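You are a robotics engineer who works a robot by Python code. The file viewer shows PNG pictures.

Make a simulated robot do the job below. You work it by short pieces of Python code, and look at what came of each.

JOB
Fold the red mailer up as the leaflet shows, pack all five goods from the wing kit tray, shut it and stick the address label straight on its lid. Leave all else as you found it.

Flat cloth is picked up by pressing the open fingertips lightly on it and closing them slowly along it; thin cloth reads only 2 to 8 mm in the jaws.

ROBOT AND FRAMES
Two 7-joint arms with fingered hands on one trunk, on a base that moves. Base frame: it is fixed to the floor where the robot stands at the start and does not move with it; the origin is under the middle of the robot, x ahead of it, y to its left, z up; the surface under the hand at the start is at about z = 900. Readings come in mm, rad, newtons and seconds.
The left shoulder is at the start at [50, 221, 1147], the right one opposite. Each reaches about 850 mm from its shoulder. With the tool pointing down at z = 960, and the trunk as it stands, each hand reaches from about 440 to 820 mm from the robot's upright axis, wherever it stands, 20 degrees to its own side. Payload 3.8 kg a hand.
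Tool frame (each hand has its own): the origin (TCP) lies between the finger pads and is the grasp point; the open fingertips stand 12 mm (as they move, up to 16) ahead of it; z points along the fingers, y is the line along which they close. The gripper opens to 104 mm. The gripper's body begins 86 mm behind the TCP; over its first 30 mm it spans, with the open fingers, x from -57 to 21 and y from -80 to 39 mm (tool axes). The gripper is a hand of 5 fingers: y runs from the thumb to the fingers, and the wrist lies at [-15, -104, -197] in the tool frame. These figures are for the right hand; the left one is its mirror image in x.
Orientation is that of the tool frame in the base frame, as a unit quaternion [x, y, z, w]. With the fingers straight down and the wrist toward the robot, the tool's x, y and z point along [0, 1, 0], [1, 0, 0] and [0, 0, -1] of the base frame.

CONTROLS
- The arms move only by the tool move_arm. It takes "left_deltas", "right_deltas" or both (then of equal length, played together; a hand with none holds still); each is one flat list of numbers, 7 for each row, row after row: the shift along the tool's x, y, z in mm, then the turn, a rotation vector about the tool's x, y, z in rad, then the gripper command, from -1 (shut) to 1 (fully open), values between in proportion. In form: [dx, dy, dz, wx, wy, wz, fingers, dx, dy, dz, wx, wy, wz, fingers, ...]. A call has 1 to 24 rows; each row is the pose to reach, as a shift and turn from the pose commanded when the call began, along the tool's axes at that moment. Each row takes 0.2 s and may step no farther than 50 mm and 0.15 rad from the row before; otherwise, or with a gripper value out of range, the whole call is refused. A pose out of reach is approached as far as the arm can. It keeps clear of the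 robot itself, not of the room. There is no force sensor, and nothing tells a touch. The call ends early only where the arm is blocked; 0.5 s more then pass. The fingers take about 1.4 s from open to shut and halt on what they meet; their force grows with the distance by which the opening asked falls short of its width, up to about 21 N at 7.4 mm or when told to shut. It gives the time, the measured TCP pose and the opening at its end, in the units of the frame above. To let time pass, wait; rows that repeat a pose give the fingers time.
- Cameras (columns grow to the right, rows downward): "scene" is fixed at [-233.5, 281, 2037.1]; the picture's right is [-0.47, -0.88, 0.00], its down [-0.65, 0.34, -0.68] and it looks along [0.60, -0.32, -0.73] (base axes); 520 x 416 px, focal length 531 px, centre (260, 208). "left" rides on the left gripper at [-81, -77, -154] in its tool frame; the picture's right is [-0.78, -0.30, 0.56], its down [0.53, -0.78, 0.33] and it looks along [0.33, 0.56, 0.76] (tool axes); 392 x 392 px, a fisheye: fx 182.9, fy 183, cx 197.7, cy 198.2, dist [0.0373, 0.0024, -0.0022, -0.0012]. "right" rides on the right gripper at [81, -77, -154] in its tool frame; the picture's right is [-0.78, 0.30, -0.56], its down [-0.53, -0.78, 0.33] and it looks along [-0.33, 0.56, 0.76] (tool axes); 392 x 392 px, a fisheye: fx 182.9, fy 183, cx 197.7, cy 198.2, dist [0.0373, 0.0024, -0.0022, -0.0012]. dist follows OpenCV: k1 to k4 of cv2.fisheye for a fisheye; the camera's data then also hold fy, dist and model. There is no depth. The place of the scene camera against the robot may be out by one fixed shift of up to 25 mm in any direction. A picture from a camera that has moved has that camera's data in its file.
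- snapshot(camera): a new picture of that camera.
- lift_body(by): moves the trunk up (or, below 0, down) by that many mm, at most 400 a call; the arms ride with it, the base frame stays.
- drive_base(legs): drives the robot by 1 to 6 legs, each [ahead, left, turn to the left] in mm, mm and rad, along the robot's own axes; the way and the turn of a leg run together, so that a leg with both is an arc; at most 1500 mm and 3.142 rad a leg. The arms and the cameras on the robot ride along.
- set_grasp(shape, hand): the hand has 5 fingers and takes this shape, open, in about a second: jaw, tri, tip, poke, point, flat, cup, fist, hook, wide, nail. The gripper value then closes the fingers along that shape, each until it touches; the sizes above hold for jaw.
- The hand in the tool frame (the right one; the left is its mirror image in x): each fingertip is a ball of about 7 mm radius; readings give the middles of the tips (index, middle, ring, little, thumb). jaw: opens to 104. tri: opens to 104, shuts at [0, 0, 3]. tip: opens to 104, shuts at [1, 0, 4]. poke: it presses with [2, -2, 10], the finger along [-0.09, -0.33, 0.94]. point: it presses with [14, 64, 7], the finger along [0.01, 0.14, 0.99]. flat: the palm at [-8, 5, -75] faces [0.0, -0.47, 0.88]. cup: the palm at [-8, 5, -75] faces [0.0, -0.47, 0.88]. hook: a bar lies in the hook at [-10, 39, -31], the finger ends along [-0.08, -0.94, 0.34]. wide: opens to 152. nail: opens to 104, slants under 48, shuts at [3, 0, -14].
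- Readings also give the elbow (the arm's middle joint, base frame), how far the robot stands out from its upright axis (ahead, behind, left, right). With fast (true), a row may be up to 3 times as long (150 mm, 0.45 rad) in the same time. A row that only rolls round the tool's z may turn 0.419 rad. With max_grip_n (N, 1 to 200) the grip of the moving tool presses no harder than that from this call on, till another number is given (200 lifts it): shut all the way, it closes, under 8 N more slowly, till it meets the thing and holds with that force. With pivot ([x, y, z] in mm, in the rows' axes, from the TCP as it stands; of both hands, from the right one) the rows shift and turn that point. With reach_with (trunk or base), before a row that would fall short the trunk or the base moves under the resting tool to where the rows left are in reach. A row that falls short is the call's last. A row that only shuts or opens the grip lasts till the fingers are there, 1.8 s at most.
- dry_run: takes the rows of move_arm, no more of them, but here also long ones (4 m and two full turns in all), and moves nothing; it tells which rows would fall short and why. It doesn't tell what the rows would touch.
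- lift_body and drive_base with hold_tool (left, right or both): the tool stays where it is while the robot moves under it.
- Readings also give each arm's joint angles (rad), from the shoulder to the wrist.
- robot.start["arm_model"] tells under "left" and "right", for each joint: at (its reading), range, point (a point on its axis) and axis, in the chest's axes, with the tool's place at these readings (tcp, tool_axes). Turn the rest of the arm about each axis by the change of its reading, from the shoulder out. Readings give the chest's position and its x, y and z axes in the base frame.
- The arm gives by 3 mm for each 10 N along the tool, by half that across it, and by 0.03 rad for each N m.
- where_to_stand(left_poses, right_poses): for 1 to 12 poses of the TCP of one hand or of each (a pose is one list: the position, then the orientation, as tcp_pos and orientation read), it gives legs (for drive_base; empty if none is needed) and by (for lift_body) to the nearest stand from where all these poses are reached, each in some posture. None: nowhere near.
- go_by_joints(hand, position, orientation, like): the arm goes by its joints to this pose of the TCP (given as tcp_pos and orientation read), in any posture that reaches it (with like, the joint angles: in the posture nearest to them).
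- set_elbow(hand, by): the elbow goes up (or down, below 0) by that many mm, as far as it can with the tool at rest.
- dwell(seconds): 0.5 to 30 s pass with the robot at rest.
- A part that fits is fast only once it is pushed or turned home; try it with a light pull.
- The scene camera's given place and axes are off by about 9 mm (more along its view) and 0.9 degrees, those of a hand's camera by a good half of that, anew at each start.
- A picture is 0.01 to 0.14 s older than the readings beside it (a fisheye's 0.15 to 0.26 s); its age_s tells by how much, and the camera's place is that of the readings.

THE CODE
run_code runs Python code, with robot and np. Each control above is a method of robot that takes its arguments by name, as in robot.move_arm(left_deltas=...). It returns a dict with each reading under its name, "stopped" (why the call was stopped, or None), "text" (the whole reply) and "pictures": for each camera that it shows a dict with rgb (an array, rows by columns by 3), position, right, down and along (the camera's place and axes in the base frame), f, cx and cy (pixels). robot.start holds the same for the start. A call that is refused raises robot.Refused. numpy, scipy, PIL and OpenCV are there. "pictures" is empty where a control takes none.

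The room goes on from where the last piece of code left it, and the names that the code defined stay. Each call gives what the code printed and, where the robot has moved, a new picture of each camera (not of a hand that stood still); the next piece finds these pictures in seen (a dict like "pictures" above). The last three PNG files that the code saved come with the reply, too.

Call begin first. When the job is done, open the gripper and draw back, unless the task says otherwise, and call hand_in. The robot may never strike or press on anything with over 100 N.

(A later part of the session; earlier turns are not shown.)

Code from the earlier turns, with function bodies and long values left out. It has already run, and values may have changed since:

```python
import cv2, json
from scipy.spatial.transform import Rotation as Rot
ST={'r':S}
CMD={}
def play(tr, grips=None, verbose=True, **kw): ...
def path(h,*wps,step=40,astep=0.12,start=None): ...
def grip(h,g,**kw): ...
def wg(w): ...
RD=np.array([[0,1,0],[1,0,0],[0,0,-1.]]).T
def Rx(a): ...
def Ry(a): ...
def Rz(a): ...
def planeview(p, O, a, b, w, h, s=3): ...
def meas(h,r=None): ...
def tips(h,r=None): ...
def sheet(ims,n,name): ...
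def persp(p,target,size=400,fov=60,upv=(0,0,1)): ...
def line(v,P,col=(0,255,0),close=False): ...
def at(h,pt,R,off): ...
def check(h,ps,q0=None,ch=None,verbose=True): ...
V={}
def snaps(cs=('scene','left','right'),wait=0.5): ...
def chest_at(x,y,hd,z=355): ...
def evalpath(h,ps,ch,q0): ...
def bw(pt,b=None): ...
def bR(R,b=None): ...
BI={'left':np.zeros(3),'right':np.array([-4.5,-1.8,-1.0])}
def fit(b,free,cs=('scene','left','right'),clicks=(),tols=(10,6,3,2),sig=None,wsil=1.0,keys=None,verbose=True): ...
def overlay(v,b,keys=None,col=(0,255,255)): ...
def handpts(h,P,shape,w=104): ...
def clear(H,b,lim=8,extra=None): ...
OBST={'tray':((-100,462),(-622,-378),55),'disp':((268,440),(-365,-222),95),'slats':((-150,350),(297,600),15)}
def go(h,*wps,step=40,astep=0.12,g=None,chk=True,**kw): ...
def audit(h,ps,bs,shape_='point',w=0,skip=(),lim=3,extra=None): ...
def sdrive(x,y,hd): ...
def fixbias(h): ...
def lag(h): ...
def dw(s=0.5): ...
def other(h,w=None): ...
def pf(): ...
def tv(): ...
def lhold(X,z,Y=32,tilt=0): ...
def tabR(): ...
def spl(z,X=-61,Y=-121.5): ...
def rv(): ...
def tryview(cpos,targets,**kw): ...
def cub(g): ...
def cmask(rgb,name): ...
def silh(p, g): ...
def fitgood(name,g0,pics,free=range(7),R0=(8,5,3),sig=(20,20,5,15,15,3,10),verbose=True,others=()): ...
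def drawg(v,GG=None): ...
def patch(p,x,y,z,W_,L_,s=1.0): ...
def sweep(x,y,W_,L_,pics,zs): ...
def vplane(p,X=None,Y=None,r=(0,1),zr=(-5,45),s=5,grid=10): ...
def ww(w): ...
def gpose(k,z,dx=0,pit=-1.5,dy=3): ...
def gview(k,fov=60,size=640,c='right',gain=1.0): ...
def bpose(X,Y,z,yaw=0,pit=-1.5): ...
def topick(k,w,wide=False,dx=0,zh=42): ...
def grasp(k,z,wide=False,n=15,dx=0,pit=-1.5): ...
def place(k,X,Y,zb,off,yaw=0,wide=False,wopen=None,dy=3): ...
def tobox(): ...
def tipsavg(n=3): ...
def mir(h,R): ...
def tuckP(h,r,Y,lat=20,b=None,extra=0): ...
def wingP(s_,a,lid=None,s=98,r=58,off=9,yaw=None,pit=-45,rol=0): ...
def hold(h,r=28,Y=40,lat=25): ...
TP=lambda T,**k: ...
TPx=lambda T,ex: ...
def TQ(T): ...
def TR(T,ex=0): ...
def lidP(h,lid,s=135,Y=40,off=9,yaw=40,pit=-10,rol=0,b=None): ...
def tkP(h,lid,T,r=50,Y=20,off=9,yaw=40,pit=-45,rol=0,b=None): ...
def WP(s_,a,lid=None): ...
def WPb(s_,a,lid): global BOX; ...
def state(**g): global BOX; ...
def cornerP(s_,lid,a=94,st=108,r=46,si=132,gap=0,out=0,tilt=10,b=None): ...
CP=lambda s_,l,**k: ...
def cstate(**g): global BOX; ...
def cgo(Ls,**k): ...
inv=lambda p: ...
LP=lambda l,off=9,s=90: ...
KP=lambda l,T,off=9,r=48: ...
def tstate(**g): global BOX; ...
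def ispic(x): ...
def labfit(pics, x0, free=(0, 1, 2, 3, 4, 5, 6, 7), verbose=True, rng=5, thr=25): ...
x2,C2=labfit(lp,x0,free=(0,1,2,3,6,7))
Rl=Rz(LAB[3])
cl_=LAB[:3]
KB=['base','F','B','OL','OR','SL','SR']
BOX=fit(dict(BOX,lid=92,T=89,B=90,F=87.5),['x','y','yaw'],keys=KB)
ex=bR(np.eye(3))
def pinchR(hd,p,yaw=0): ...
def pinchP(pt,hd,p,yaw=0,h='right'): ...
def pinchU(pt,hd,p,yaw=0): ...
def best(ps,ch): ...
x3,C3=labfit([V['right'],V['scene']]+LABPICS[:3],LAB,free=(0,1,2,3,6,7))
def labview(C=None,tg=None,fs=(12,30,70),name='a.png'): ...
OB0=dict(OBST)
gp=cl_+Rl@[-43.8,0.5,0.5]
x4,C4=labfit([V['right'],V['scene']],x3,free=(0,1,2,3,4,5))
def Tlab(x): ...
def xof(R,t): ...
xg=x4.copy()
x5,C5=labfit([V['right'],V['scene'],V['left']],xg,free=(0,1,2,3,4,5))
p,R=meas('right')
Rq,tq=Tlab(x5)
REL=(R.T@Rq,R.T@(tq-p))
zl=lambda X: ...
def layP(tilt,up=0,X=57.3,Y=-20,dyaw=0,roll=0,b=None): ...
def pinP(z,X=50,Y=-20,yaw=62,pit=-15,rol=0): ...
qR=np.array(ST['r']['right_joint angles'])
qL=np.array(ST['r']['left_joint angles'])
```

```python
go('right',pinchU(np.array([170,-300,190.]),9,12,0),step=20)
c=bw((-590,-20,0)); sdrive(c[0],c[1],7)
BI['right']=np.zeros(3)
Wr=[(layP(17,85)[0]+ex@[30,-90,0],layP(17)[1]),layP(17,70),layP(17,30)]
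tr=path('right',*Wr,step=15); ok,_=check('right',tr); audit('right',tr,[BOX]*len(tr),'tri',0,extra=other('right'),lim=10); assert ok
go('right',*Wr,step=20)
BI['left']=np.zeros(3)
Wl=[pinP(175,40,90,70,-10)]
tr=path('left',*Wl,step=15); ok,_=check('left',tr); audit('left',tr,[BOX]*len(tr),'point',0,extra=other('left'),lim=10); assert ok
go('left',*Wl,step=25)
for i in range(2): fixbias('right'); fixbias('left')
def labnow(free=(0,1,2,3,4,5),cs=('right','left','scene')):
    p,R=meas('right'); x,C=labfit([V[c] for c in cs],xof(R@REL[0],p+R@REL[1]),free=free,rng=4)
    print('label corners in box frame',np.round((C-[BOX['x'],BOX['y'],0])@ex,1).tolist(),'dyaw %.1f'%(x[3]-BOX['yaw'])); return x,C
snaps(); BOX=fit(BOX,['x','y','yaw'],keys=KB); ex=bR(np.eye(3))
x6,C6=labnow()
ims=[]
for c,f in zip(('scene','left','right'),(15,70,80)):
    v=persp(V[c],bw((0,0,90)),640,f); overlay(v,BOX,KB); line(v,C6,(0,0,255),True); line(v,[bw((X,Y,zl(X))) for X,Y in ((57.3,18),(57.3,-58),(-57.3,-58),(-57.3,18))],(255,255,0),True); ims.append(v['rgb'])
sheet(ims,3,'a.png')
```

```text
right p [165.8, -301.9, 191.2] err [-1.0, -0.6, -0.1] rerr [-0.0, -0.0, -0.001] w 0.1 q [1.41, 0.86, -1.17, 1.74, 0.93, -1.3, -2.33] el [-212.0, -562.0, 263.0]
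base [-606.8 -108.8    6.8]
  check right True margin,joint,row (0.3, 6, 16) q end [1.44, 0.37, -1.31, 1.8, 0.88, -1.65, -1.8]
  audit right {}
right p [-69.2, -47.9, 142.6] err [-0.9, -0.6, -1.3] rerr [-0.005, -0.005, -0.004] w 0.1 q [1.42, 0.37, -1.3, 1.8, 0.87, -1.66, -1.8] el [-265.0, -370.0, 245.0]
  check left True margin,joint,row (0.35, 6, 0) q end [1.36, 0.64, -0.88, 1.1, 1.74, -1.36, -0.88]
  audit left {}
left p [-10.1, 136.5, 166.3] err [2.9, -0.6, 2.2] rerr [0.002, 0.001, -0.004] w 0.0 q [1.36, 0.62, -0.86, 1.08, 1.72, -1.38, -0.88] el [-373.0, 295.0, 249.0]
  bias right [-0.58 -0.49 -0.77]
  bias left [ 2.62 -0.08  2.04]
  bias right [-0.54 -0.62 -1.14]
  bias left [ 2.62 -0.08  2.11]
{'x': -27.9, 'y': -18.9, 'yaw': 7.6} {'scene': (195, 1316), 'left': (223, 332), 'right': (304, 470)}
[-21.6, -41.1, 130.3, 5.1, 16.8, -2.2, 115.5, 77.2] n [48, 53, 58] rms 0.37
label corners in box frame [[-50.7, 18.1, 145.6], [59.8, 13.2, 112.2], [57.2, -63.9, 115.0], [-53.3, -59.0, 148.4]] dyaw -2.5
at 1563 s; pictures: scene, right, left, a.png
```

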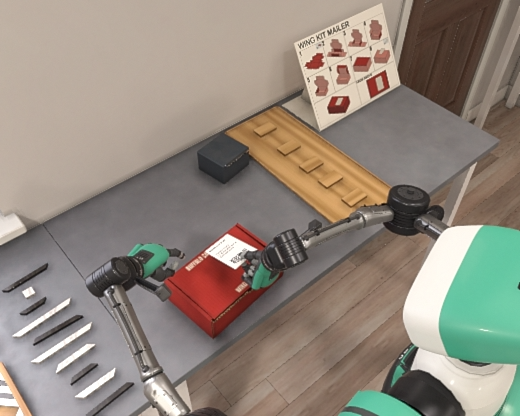

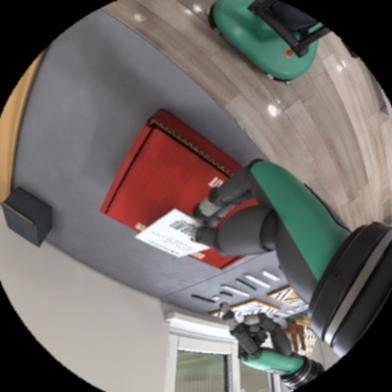

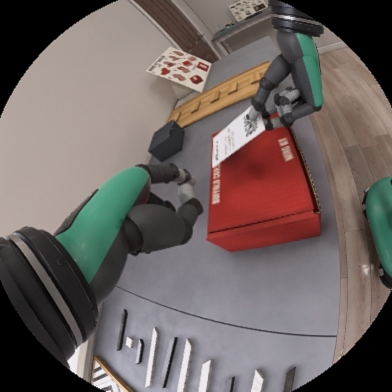

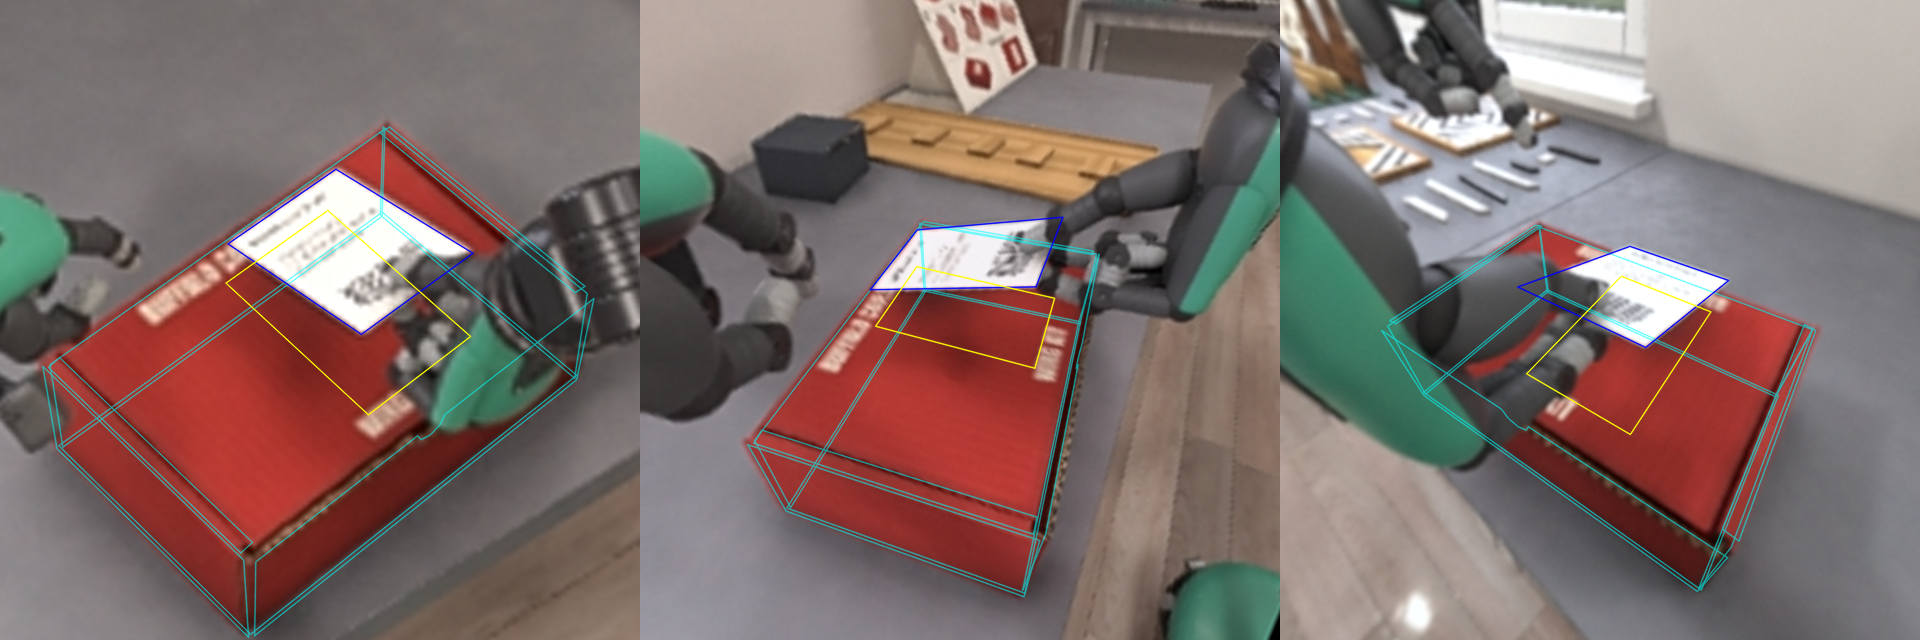

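```python
REL0=REL
p,R=meas('right'); Rq,tq=Tlab(x6); REL=(R.T@Rq,R.T@(tq-p)); print(np.round(REL[1],1),np.degrees(Rot.from_matrix(REL0[0].T@REL[0]).as_rotvec()))
BOX.update(x=-27.0,y=-18.7,yaw=7.25); ex=bR(np.eye(3))
go('right',layP(17,15),layP(17,6),step=6); fixbias('right')
go('left',pinP(135,50,30,70,-10),step=15); dw(); snaps()
x7,C7=labnow()
def lidview(name='b.png',z=83.5):
    ims=[]
    for c in ('scene','left','right'):
        im=planeview(V[c],bw((100,140,z)),ex@[0,-1,0],ex@[-1,0,0],280,200,2.3)
        for X in (57.3,-57.3,82.5): cv2.line(im,(0,int(round((100-X)*2.3))),(644,int(round((100-X)*2.3))),(0,255,0),1)
        for Y in (126.5,-126.5,18.3,-58.3): cv2.line(im,(int(round((140-Y)*2.3)),0),(int(round((140-Y)*2.3)),460),(0,255,0),1)
        ims.append(im)
    sheet(ims,3,name)
lidview()
def lview(C=None):
    ims=[]
    for c,f in zip(('scene','left','right'),(12,60,65)):
        v=persp(V[c],bw((0,-20,90)),640,f)
        if C is not None: line(v,C,(0,0,255),True)
        line(v,[bw((X,Y,zl(X))) for X,Y in ((57.3,18),(57.3,-58),(-57.3,-58),(-57.3,18))],(255,255,0),True); ims.append(v['rgb'])
    sheet(ims,3,'a.png')
lview(C7)
```

```text
[-2.3 -6.6 48.8] [-1.47 -0.1  -1.6 ]
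right p [-67.7, -47.0, 117.8] err [1.1, -0.9, -2.5] rerr [-0.002, -0.0, -0.008] w 0.1 q [1.38, 0.39, -1.32, 1.82, 0.84, -1.58, -1.8] el [-267.0, -377.0, 232.0]
  bias right [ 0.69 -0.54 -1.83]
left p [2.3, 80.5, 122.4] err [2.3, 1.6, 0.4] rerr [0.006, 0.0, 0.005] w 0.0 q [1.31, 0.54, -0.92, 1.11, 1.67, -1.25, -0.83] el [-362.0, 274.0, 230.0]
[-22.5, -39.0, 105.2, 7.0, 17.9, 1.7, 115.5, 77.2] n [46, 52, 56] rms 0.35
label corners in box frame [[-52.6, 18.1, 124.1], [57.3, 17.6, 88.6], [56.3, -59.5, 86.4], [-53.6, -59.1, 121.9]] dyaw -0.2
at 1568 s; pictures: scene, right, left, b.png, a.png
```

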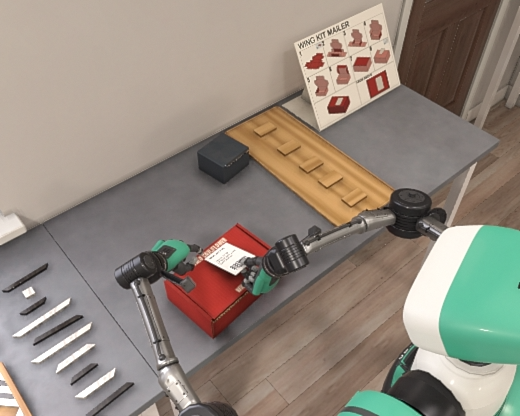

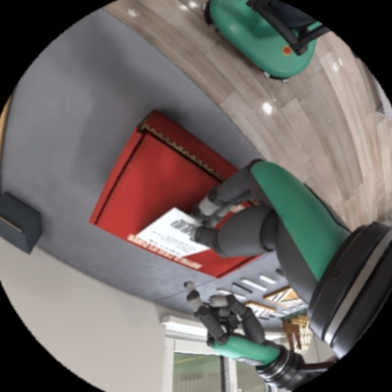

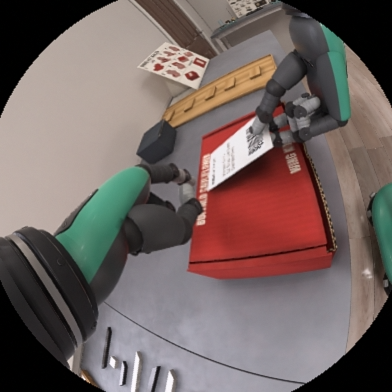

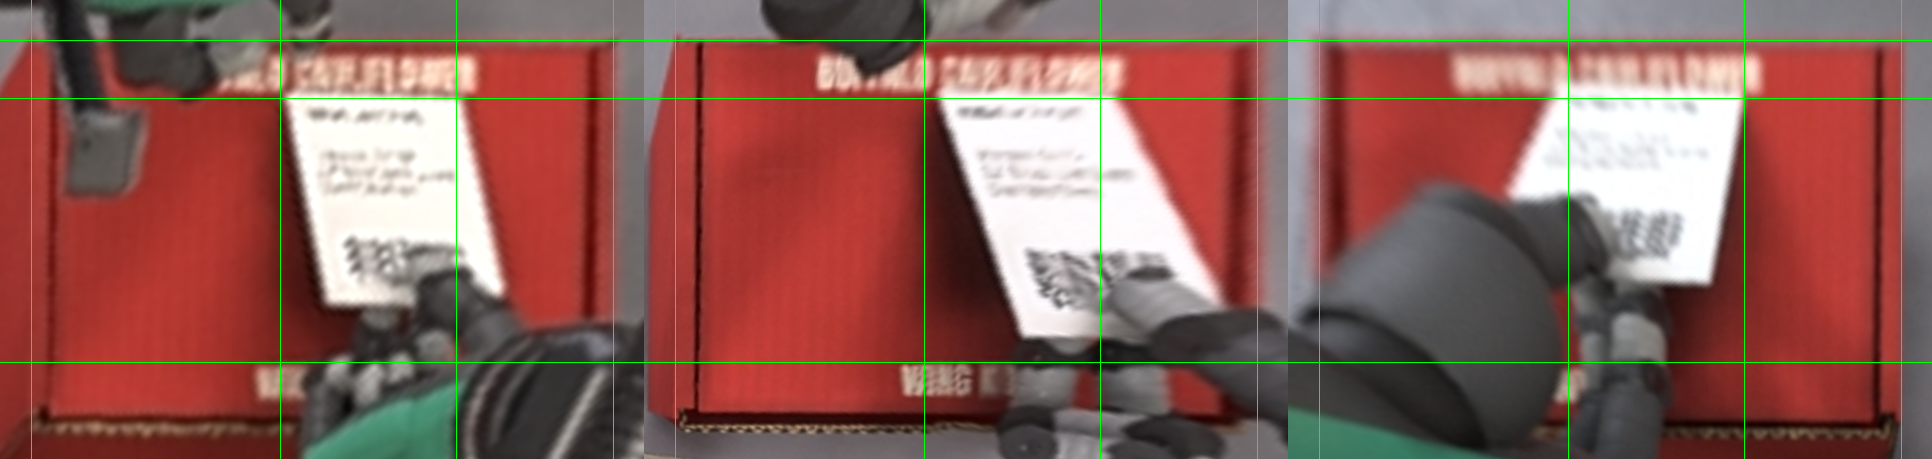

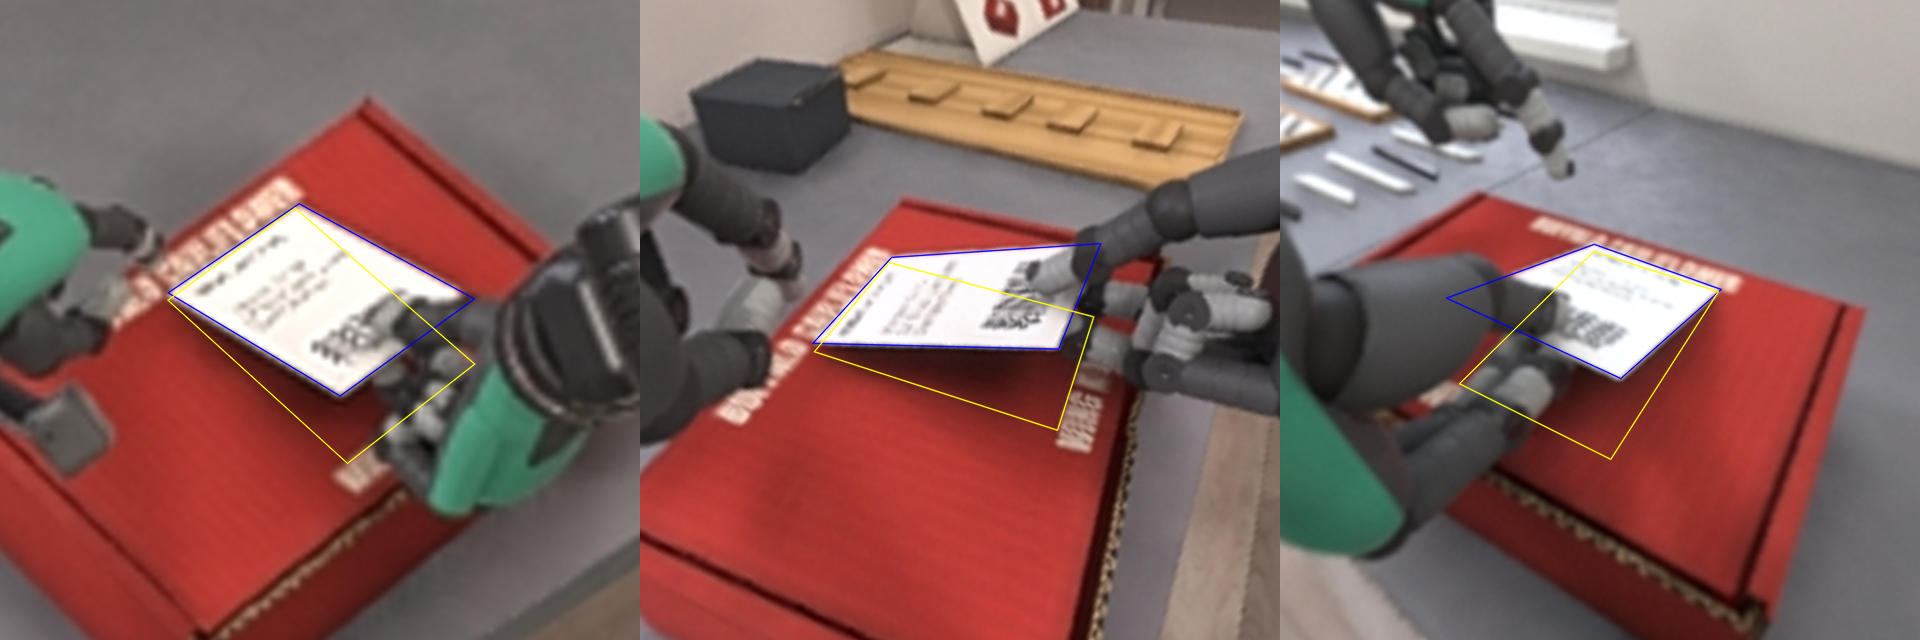

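```python
Rq,tq=Tlab(x7); far=tq+Rq@[57.7,0,0]; Rc=Rq@Rx(-1.1)@Rq.T
p,R=CMD['right']; P1=(far+Rc@(p-far)+ex@[0,0.6,0],Rc@R)
go('right',P1,step=5,verbose=False)
for dz in (2,3.5,4.8):
    go('right',(P1[0]-[0,0,dz],P1[1]),step=5,verbose=False)
go('left',pinP(106,49,-20,70,-10),step=12); fixbias('left'); fixbias('left'); go('left',pinP(102,49,-20,70,-10),step=12); dw(); snaps()
x8,C8=labnow(); print('left tip',np.round((tips('left')[0]-[BOX['x'],BOX['y'],0])@ex,1),'right',np.round((tips('right')[[0,1,4]]-[BOX['x'],BOX['y'],0])@ex,1))
lidview(); lview()
```

```text
left p [4.7, 28.7, 92.1] err [-0.7, -0.5, -0.9] rerr [0.006, 0.0, 0.002] w 0.0 q [1.26, 0.46, -0.96, 1.12, 1.6, -1.16, -0.78] el [-356.0, 250.0, 216.0]
  bias left [-0.73 -0.08 -0.65]
  bias left [-0.35 -0.31  0.05]
left p [8.8, 29.2, 90.7] err [0.4, -0.2, -0.3] rerr [0.006, 0.0, 0.002] w 0.0 q [1.27, 0.45, -0.95, 1.09, 1.61, -1.16, -0.79] el [-352.0, 249.0, 217.0]
[-22.3, -38.4, 100.3, 7.2, 16.1, 0.2, 115.5, 77.2] n [48, 44, 47] rms 0.36
label corners in box frame [[-53.3, 18.5, 116.4], [57.7, 18.4, 84.4], [57.5, -58.8, 84.2], [-53.4, -58.7, 116.2]] dyaw -0.1
left tip [ 48.7 -18.6 101.9] right [[-41.6 -31.8 105.1]
 [-41.2 -13.1 105.4]
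 [-38.9 -22.7 116.3]]
at 1574 s; pictures: scene, right, left, b.png, a.png
```

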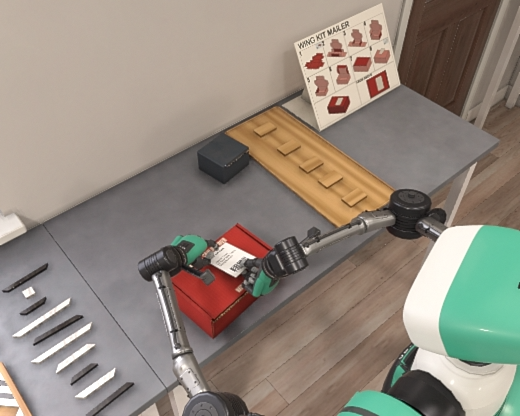

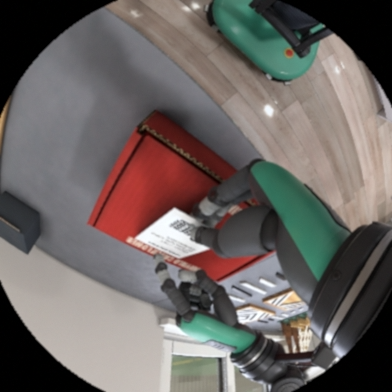

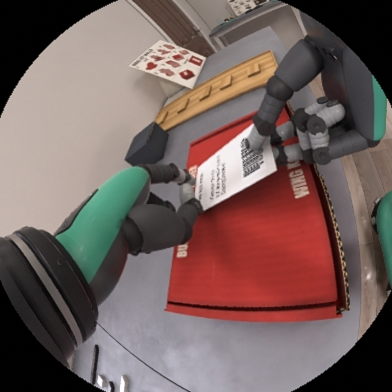

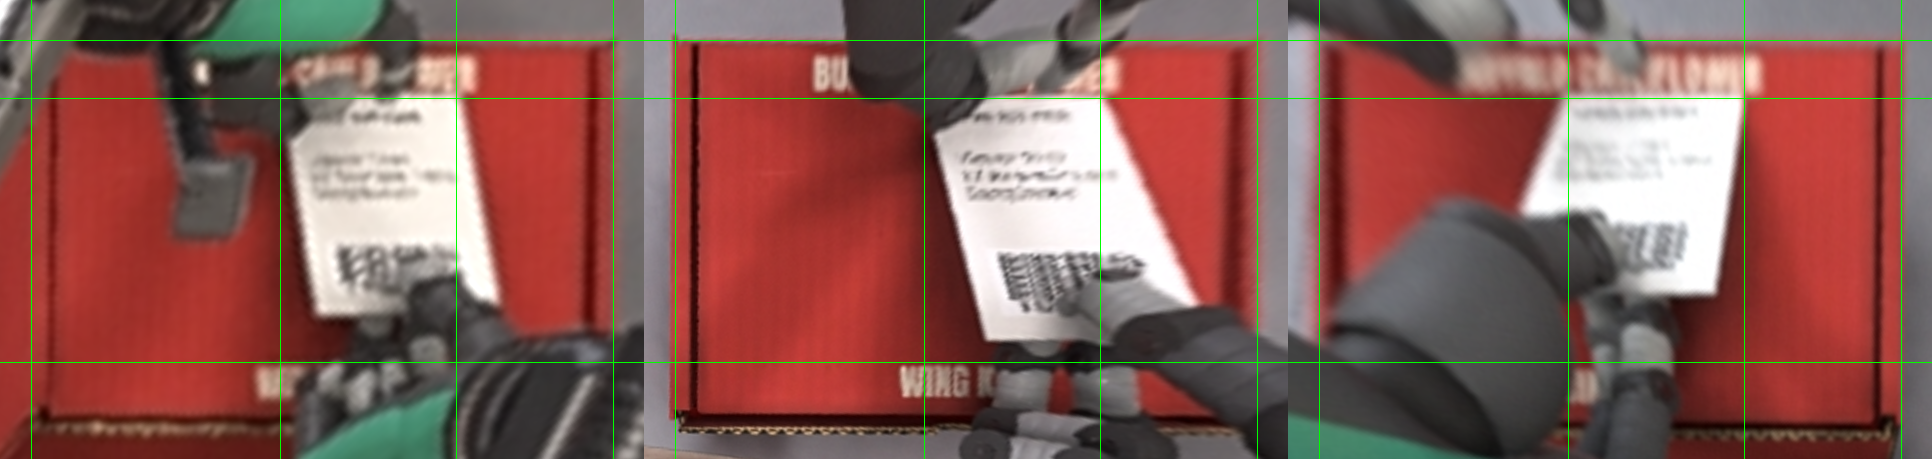

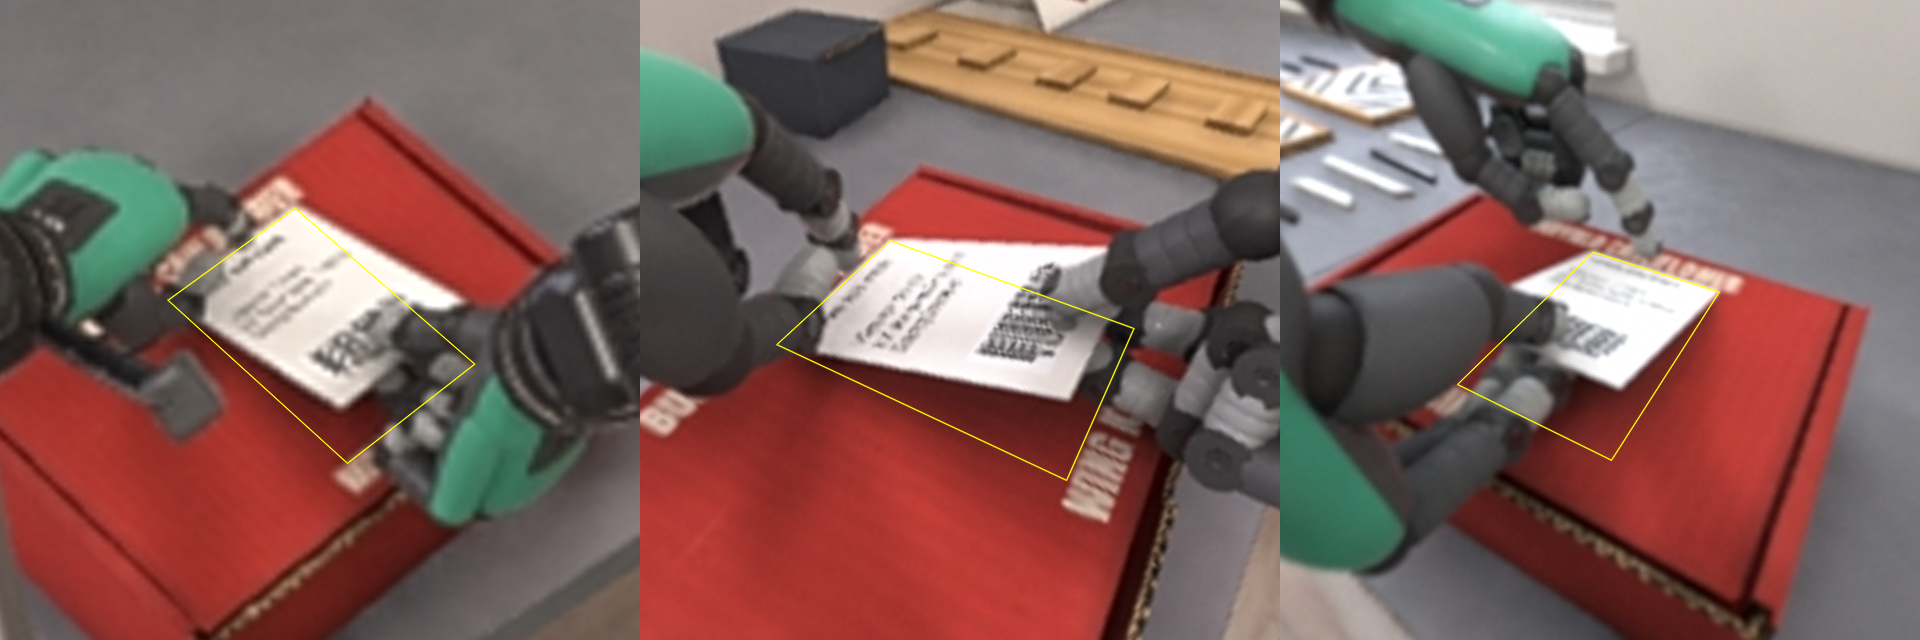

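```python
for z in (97,94.5,92.5,91):
    go('left',pinP(z,49,-20,70,-10),step=5,verbose=False); dw(); print(z,np.round(lag('left')-BI['left'],1),np.round(tips('left')[0][2],1))
snaps(); x8,C8=labnow(); lidview(); lview(C8)
```

```text
97 [0.3 0.4 1.4] 98.3
94.5 [-0.5  0.1  1.2] 95.6
92.5 [-0.7  0.6  0.8] 92.7
91 [0.3 1.2 0.6] 91.7
[-21.7, -38.3, 100.2, 7.4, 16.4, 0.3, 115.5, 77.2] n [45, 37, 44] rms 0.44
label corners in box frame [[-52.6, 18.4, 116.7], [58.2, 18.7, 84.2], [58.3, -58.5, 83.8], [-52.6, -58.8, 116.3]] dyaw 0.1
at 1581 s; pictures: scene, left, b.png, a.png
```

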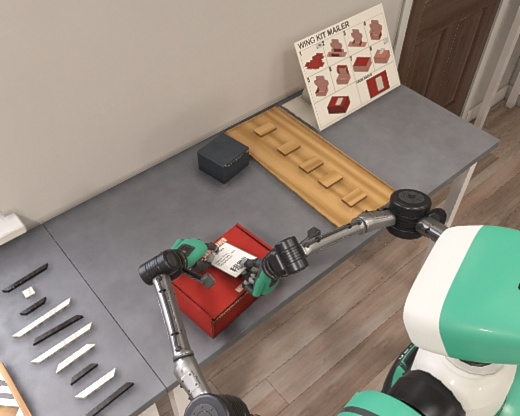

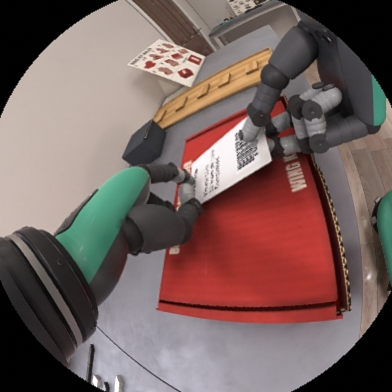

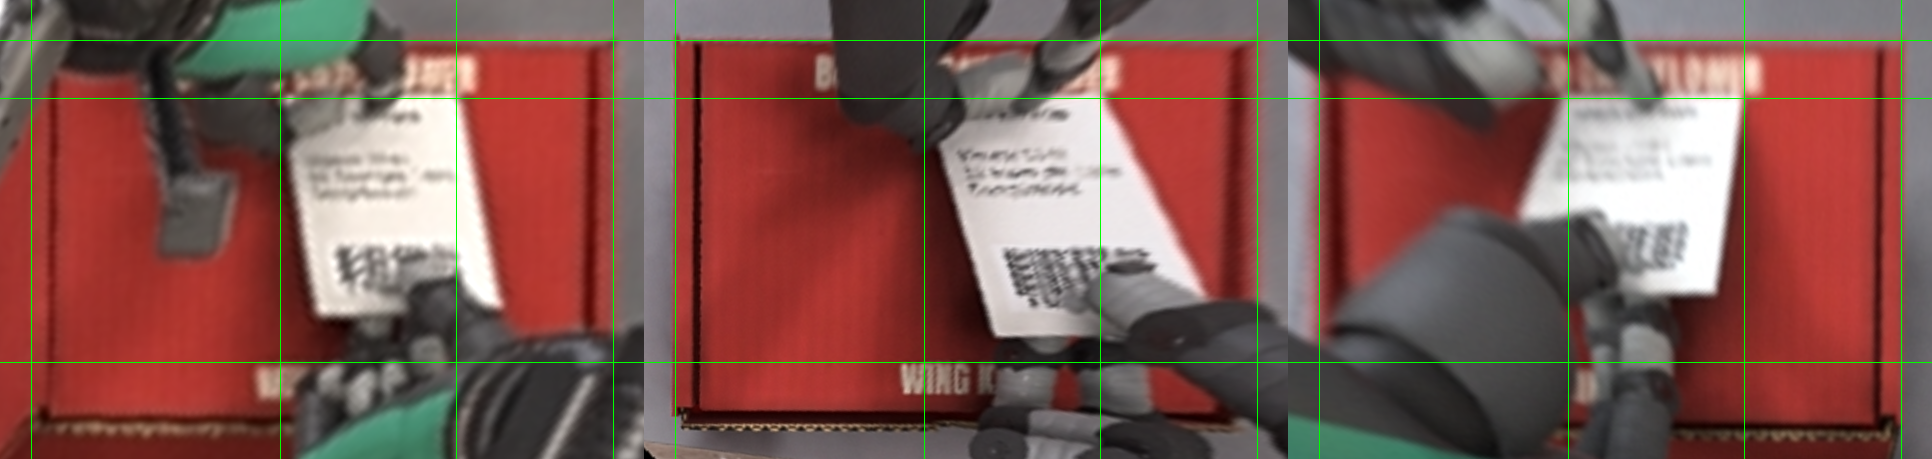

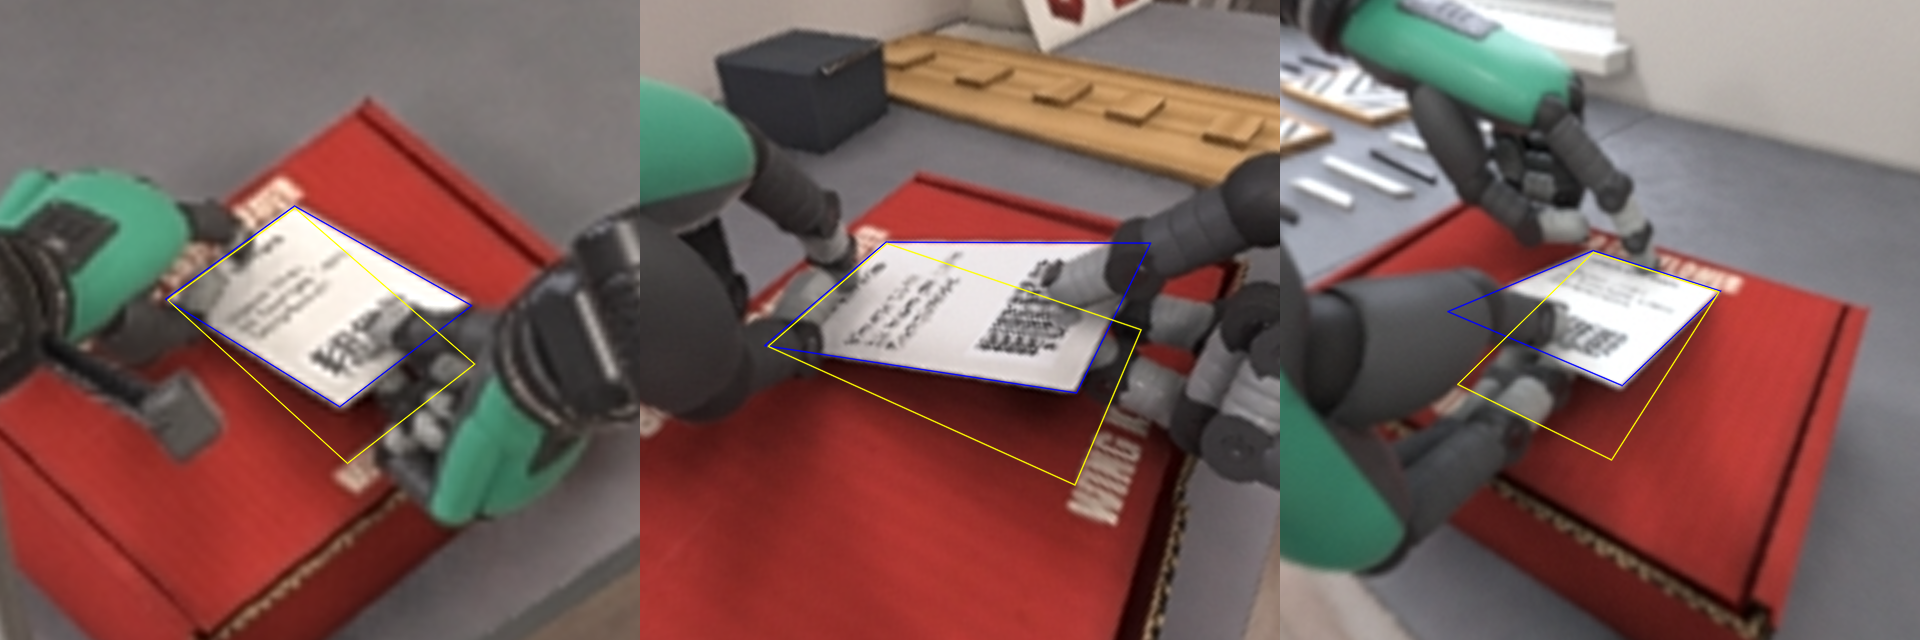

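```python
go('left',pinP(95,49,-20,70,-10),pinP(95.5,46,-20,70,-10),step=5,verbose=False)
for z in (92,90,88.5,87,85.5):
    go('left',pinP(z,46,-20,70,-10),step=5,verbose=False); dw(); e=lag('left')-BI['left']; print(z,np.round(e,1),np.round(tips('left')[0][2],1))
    if e[2]>3.2: break
zpin=z
snaps(); x8,C8=labnow(); lidview(); lview()
```

```text
92 [0.7 0.3 1.3] 93.1
90 [1.  0.2 2.3] 92.4
88.5 [1.2 0.5 2.8] 91.2
87 [ 2.5 -0.8  2.9] 90.1
85.5 [ 1.2 -1.1  5.5] 91.7
[-22.2, -38.4, 100.7, 7.4, 16.1, -0.0, 115.5, 77.2] n [44, 35, 44] rms 0.45
label corners in box frame [[-53.3, 18.3, 116.7], [57.7, 18.5, 84.7], [57.8, -58.7, 84.7], [-53.1, -58.9, 116.7]] dyaw 0.1
at 1589 s; pictures: scene, b.png, a.png
```

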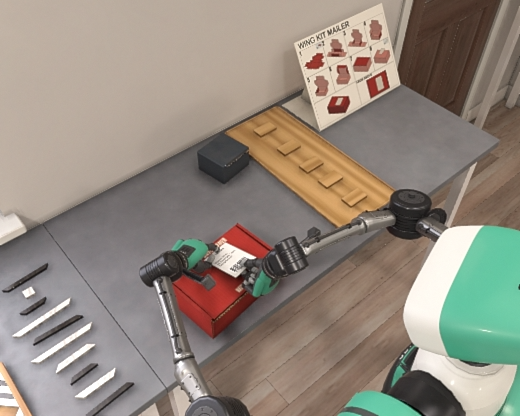

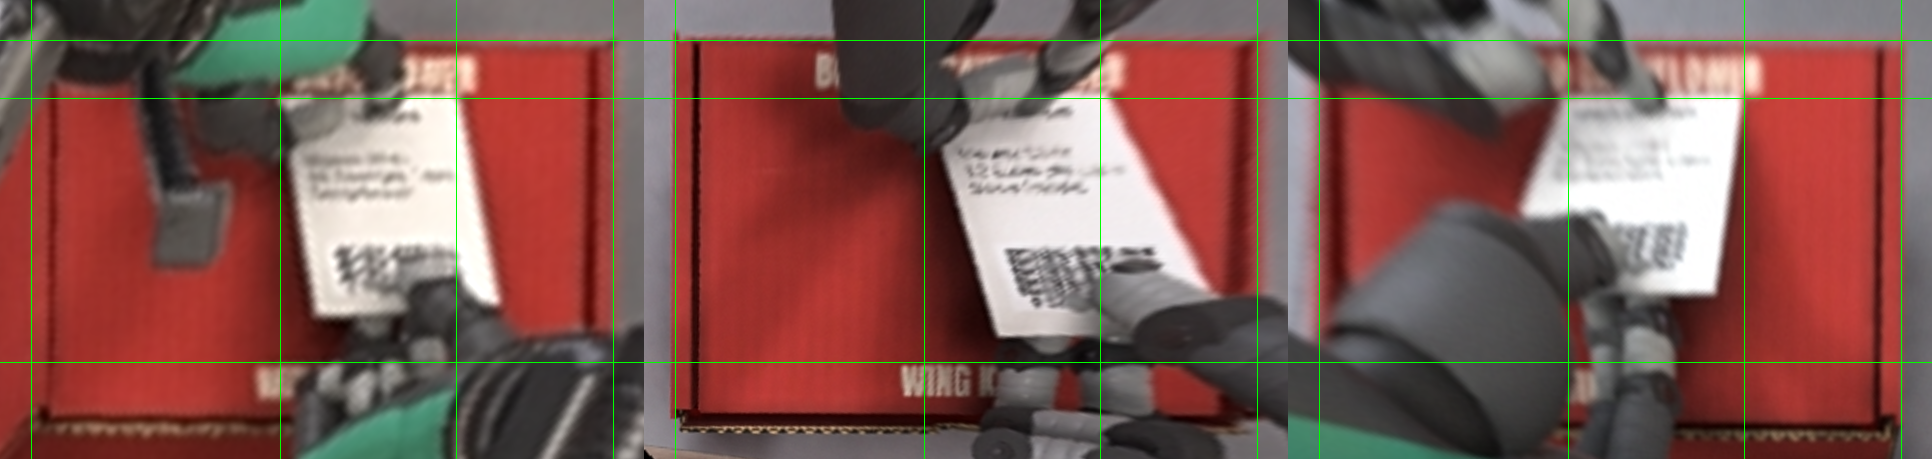

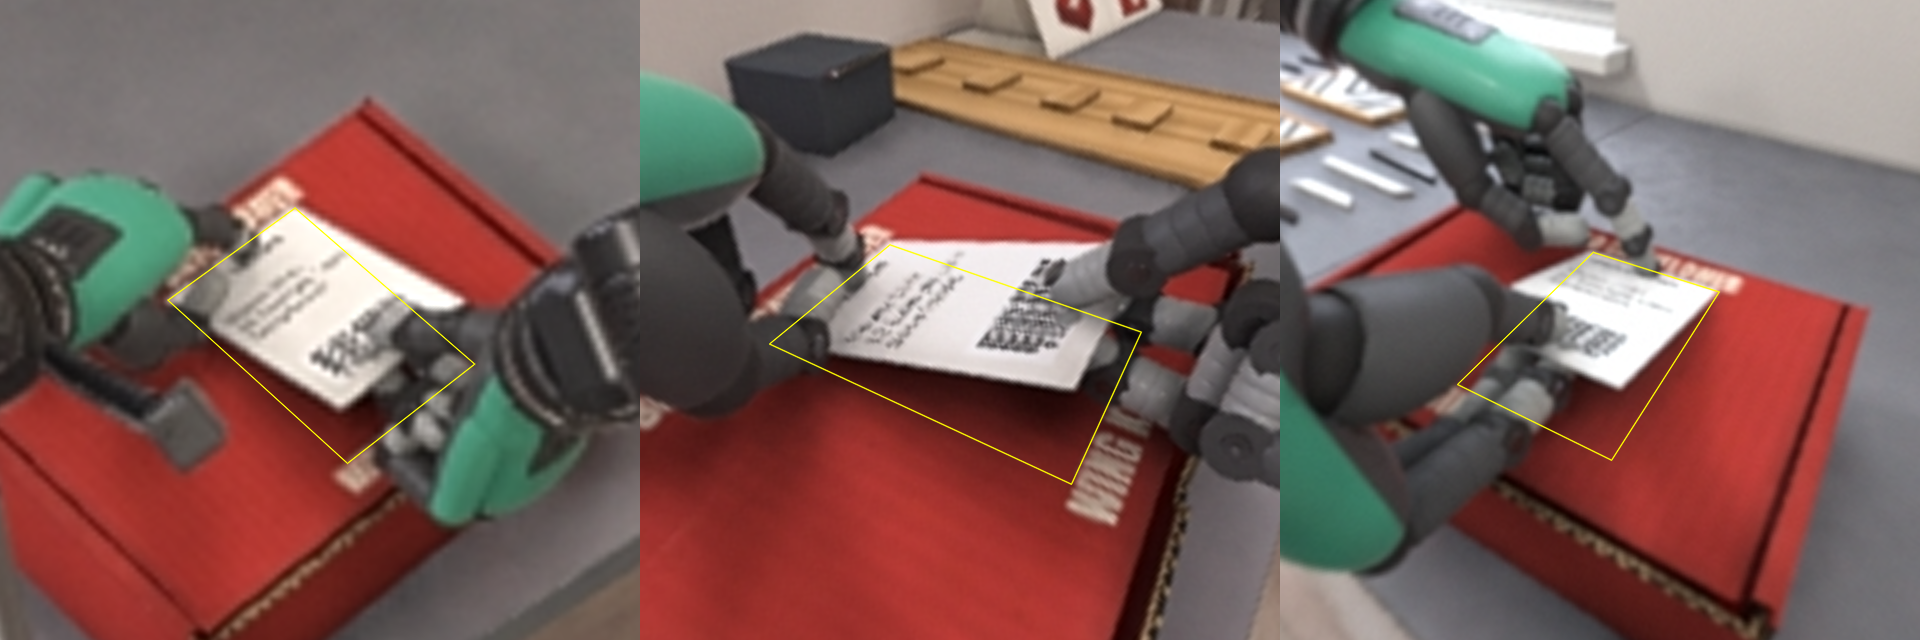

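```python
p,R=CMD['right']
ret=[(p+ex@[-d,0,dz],R) for d,dz in ((0,1.5),(4,1.5),(8,1),(12,0),(16,-1),(20,-1),(25,0),(32,2),(42,8))]
print([min(list(clear(handpts('right',(P[0]+BI['right'],P[1]),'tri',9),BOX,20).values())+[20]) for P in ret]); check('right',ret)
play({'right':[ret[0]]},{'right':wg(9)},verbose=False); dw(); dw(); print(ST['r']['right_width'])
go('right',*ret[1:4],step=4,verbose=False); dw(); snaps(); x9,C9=labfit([V[c] for c in ('right','left','scene')],x8+[0,0,-3,0,-3,0,0,0],free=(0,1,2,3,4,5),rng=4); print(np.round((C9-[BOX['x'],BOX['y'],0])@ex,1).tolist(),np.round(lag('left')-BI['left'],1))
lidview(); lview()
```

```text
[6.9, 8.1, 7.7, 6.7, 6.7, 7.4, 8.1, 11.9, 17.1]
  check right True margin,joint,row (0.34, 6, 8) q end [1.37, 0.42, -1.32, 1.96, 0.84, -1.67, -1.72]
9.3
[-22.5, -38.4, 96.7, 7.5, 12.8, -0.0, 115.5, 77.2] n [49, 41, 44] rms 0.54
[[-54.5, 18.2, 109.5], [58.2, 18.7, 84.0], [58.4, -58.5, 84.0], [-54.2, -59.0, 109.5]] [ 1.1 -1.2  5. ]
at 1595 s; pictures: scene, right, b.png, a.png
```

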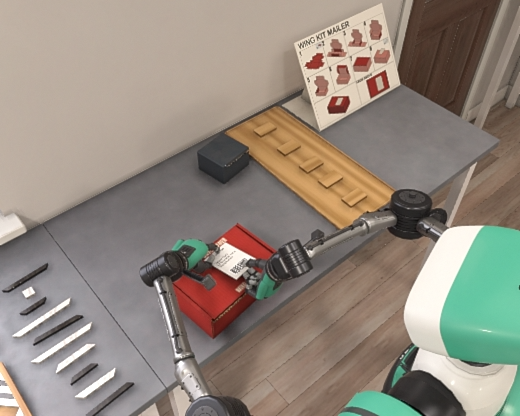

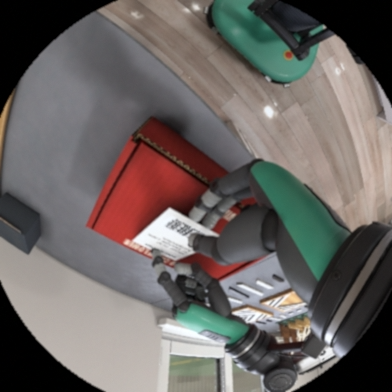

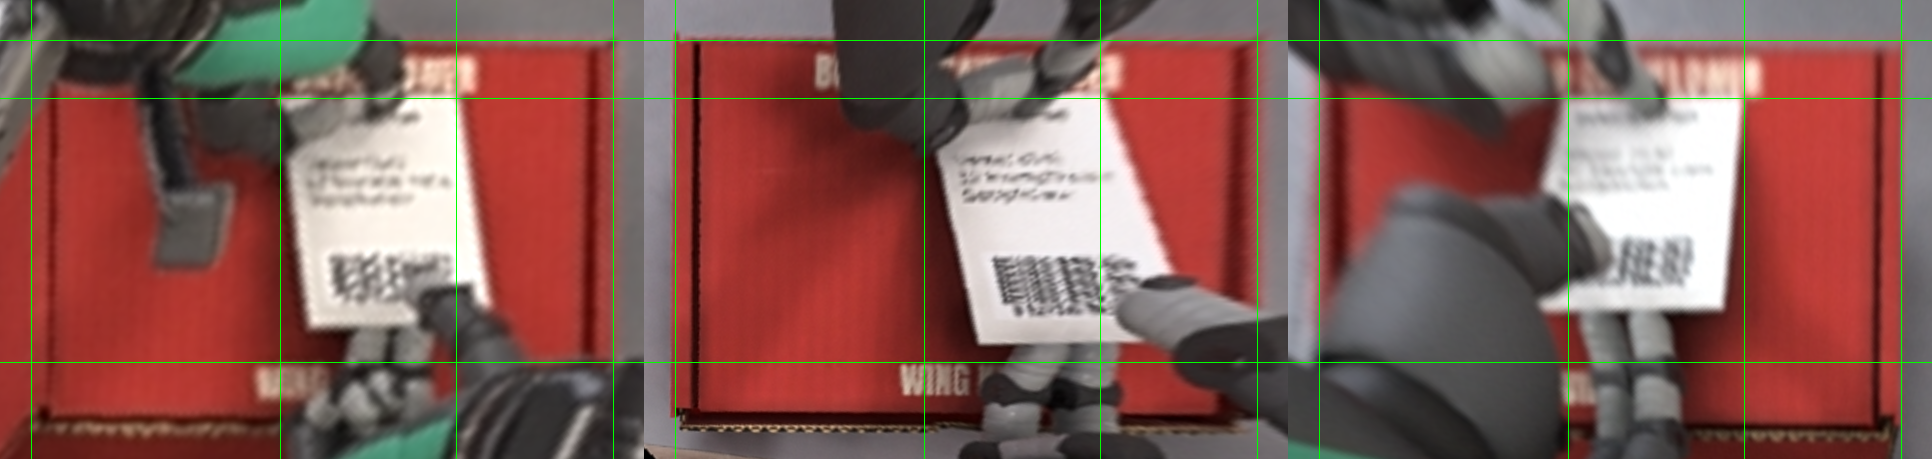

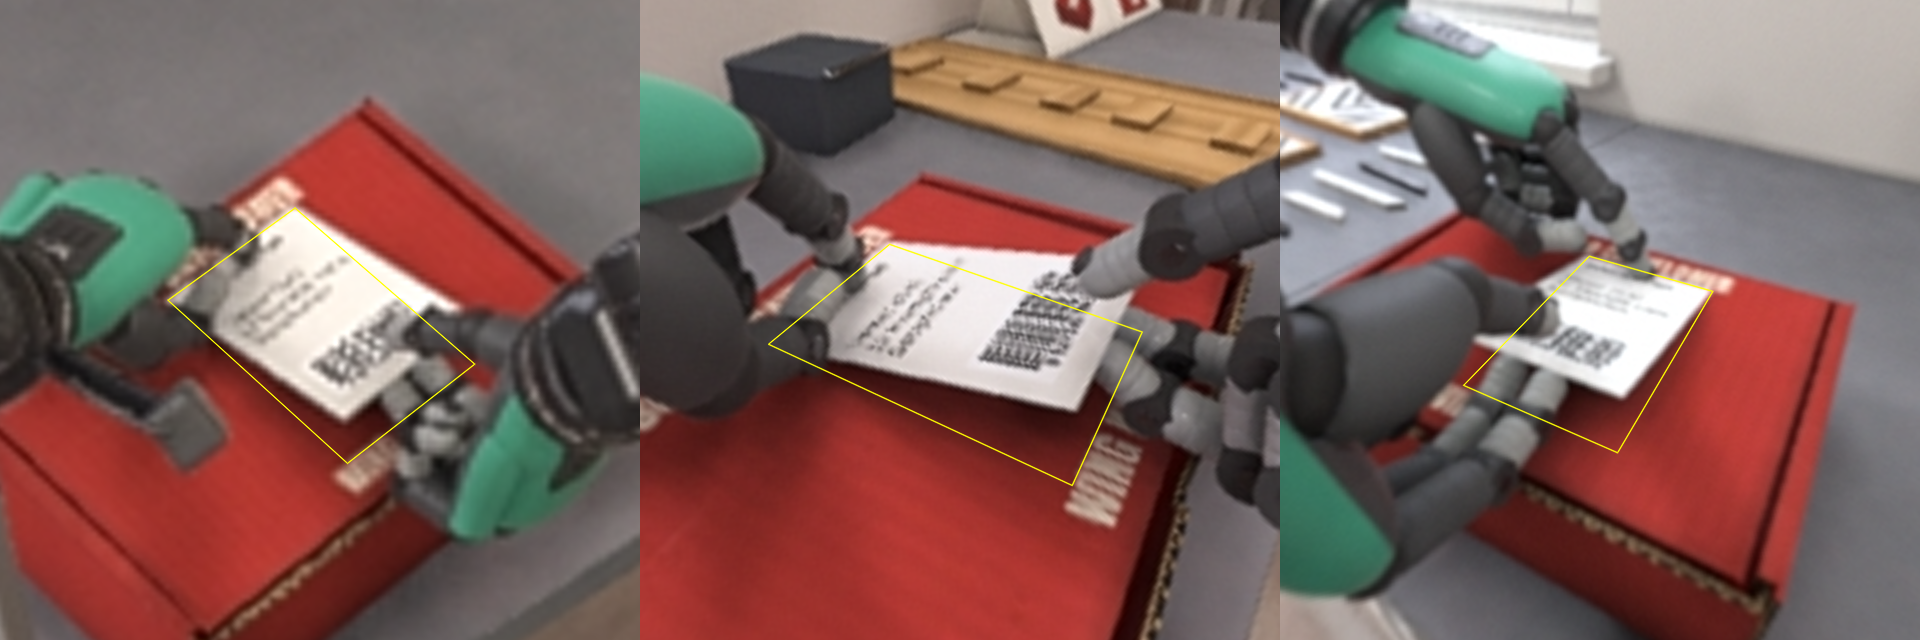

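```python
go('right',*ret[4:7],step=2,verbose=False); dw(); go('right',*ret[7:],step=5,verbose=False); dw(); dw(); snaps()
xf=np.r_[bw((0,-20,zl(0)+0.3)),BOX['yaw'],-2,0,115.5,77.2]
x9,C9=labfit([V[c] for c in ('right','left','scene')],xf,free=(0,1,2,3,4,5),rng=5); print(np.round((C9-[BOX['x'],BOX['y'],0])@ex,1).tolist(),np.round(lag('left')-BI['left'],1))
lidview(z=82); lview()
```

```text
[-25.2, -37.9, 84.0, 8.0, -1.8, 0.1, 115.5, 77.2] n [48, 48, 53] rms 0.38
[[-58.8, 18.6, 82.3], [56.6, 20.0, 85.9], [57.6, -57.2, 85.8], [-57.9, -58.6, 82.2]] [ 1.4 -0.8  2.5]
at 1601 s; pictures: scene, right, left, b.png, a.png
```

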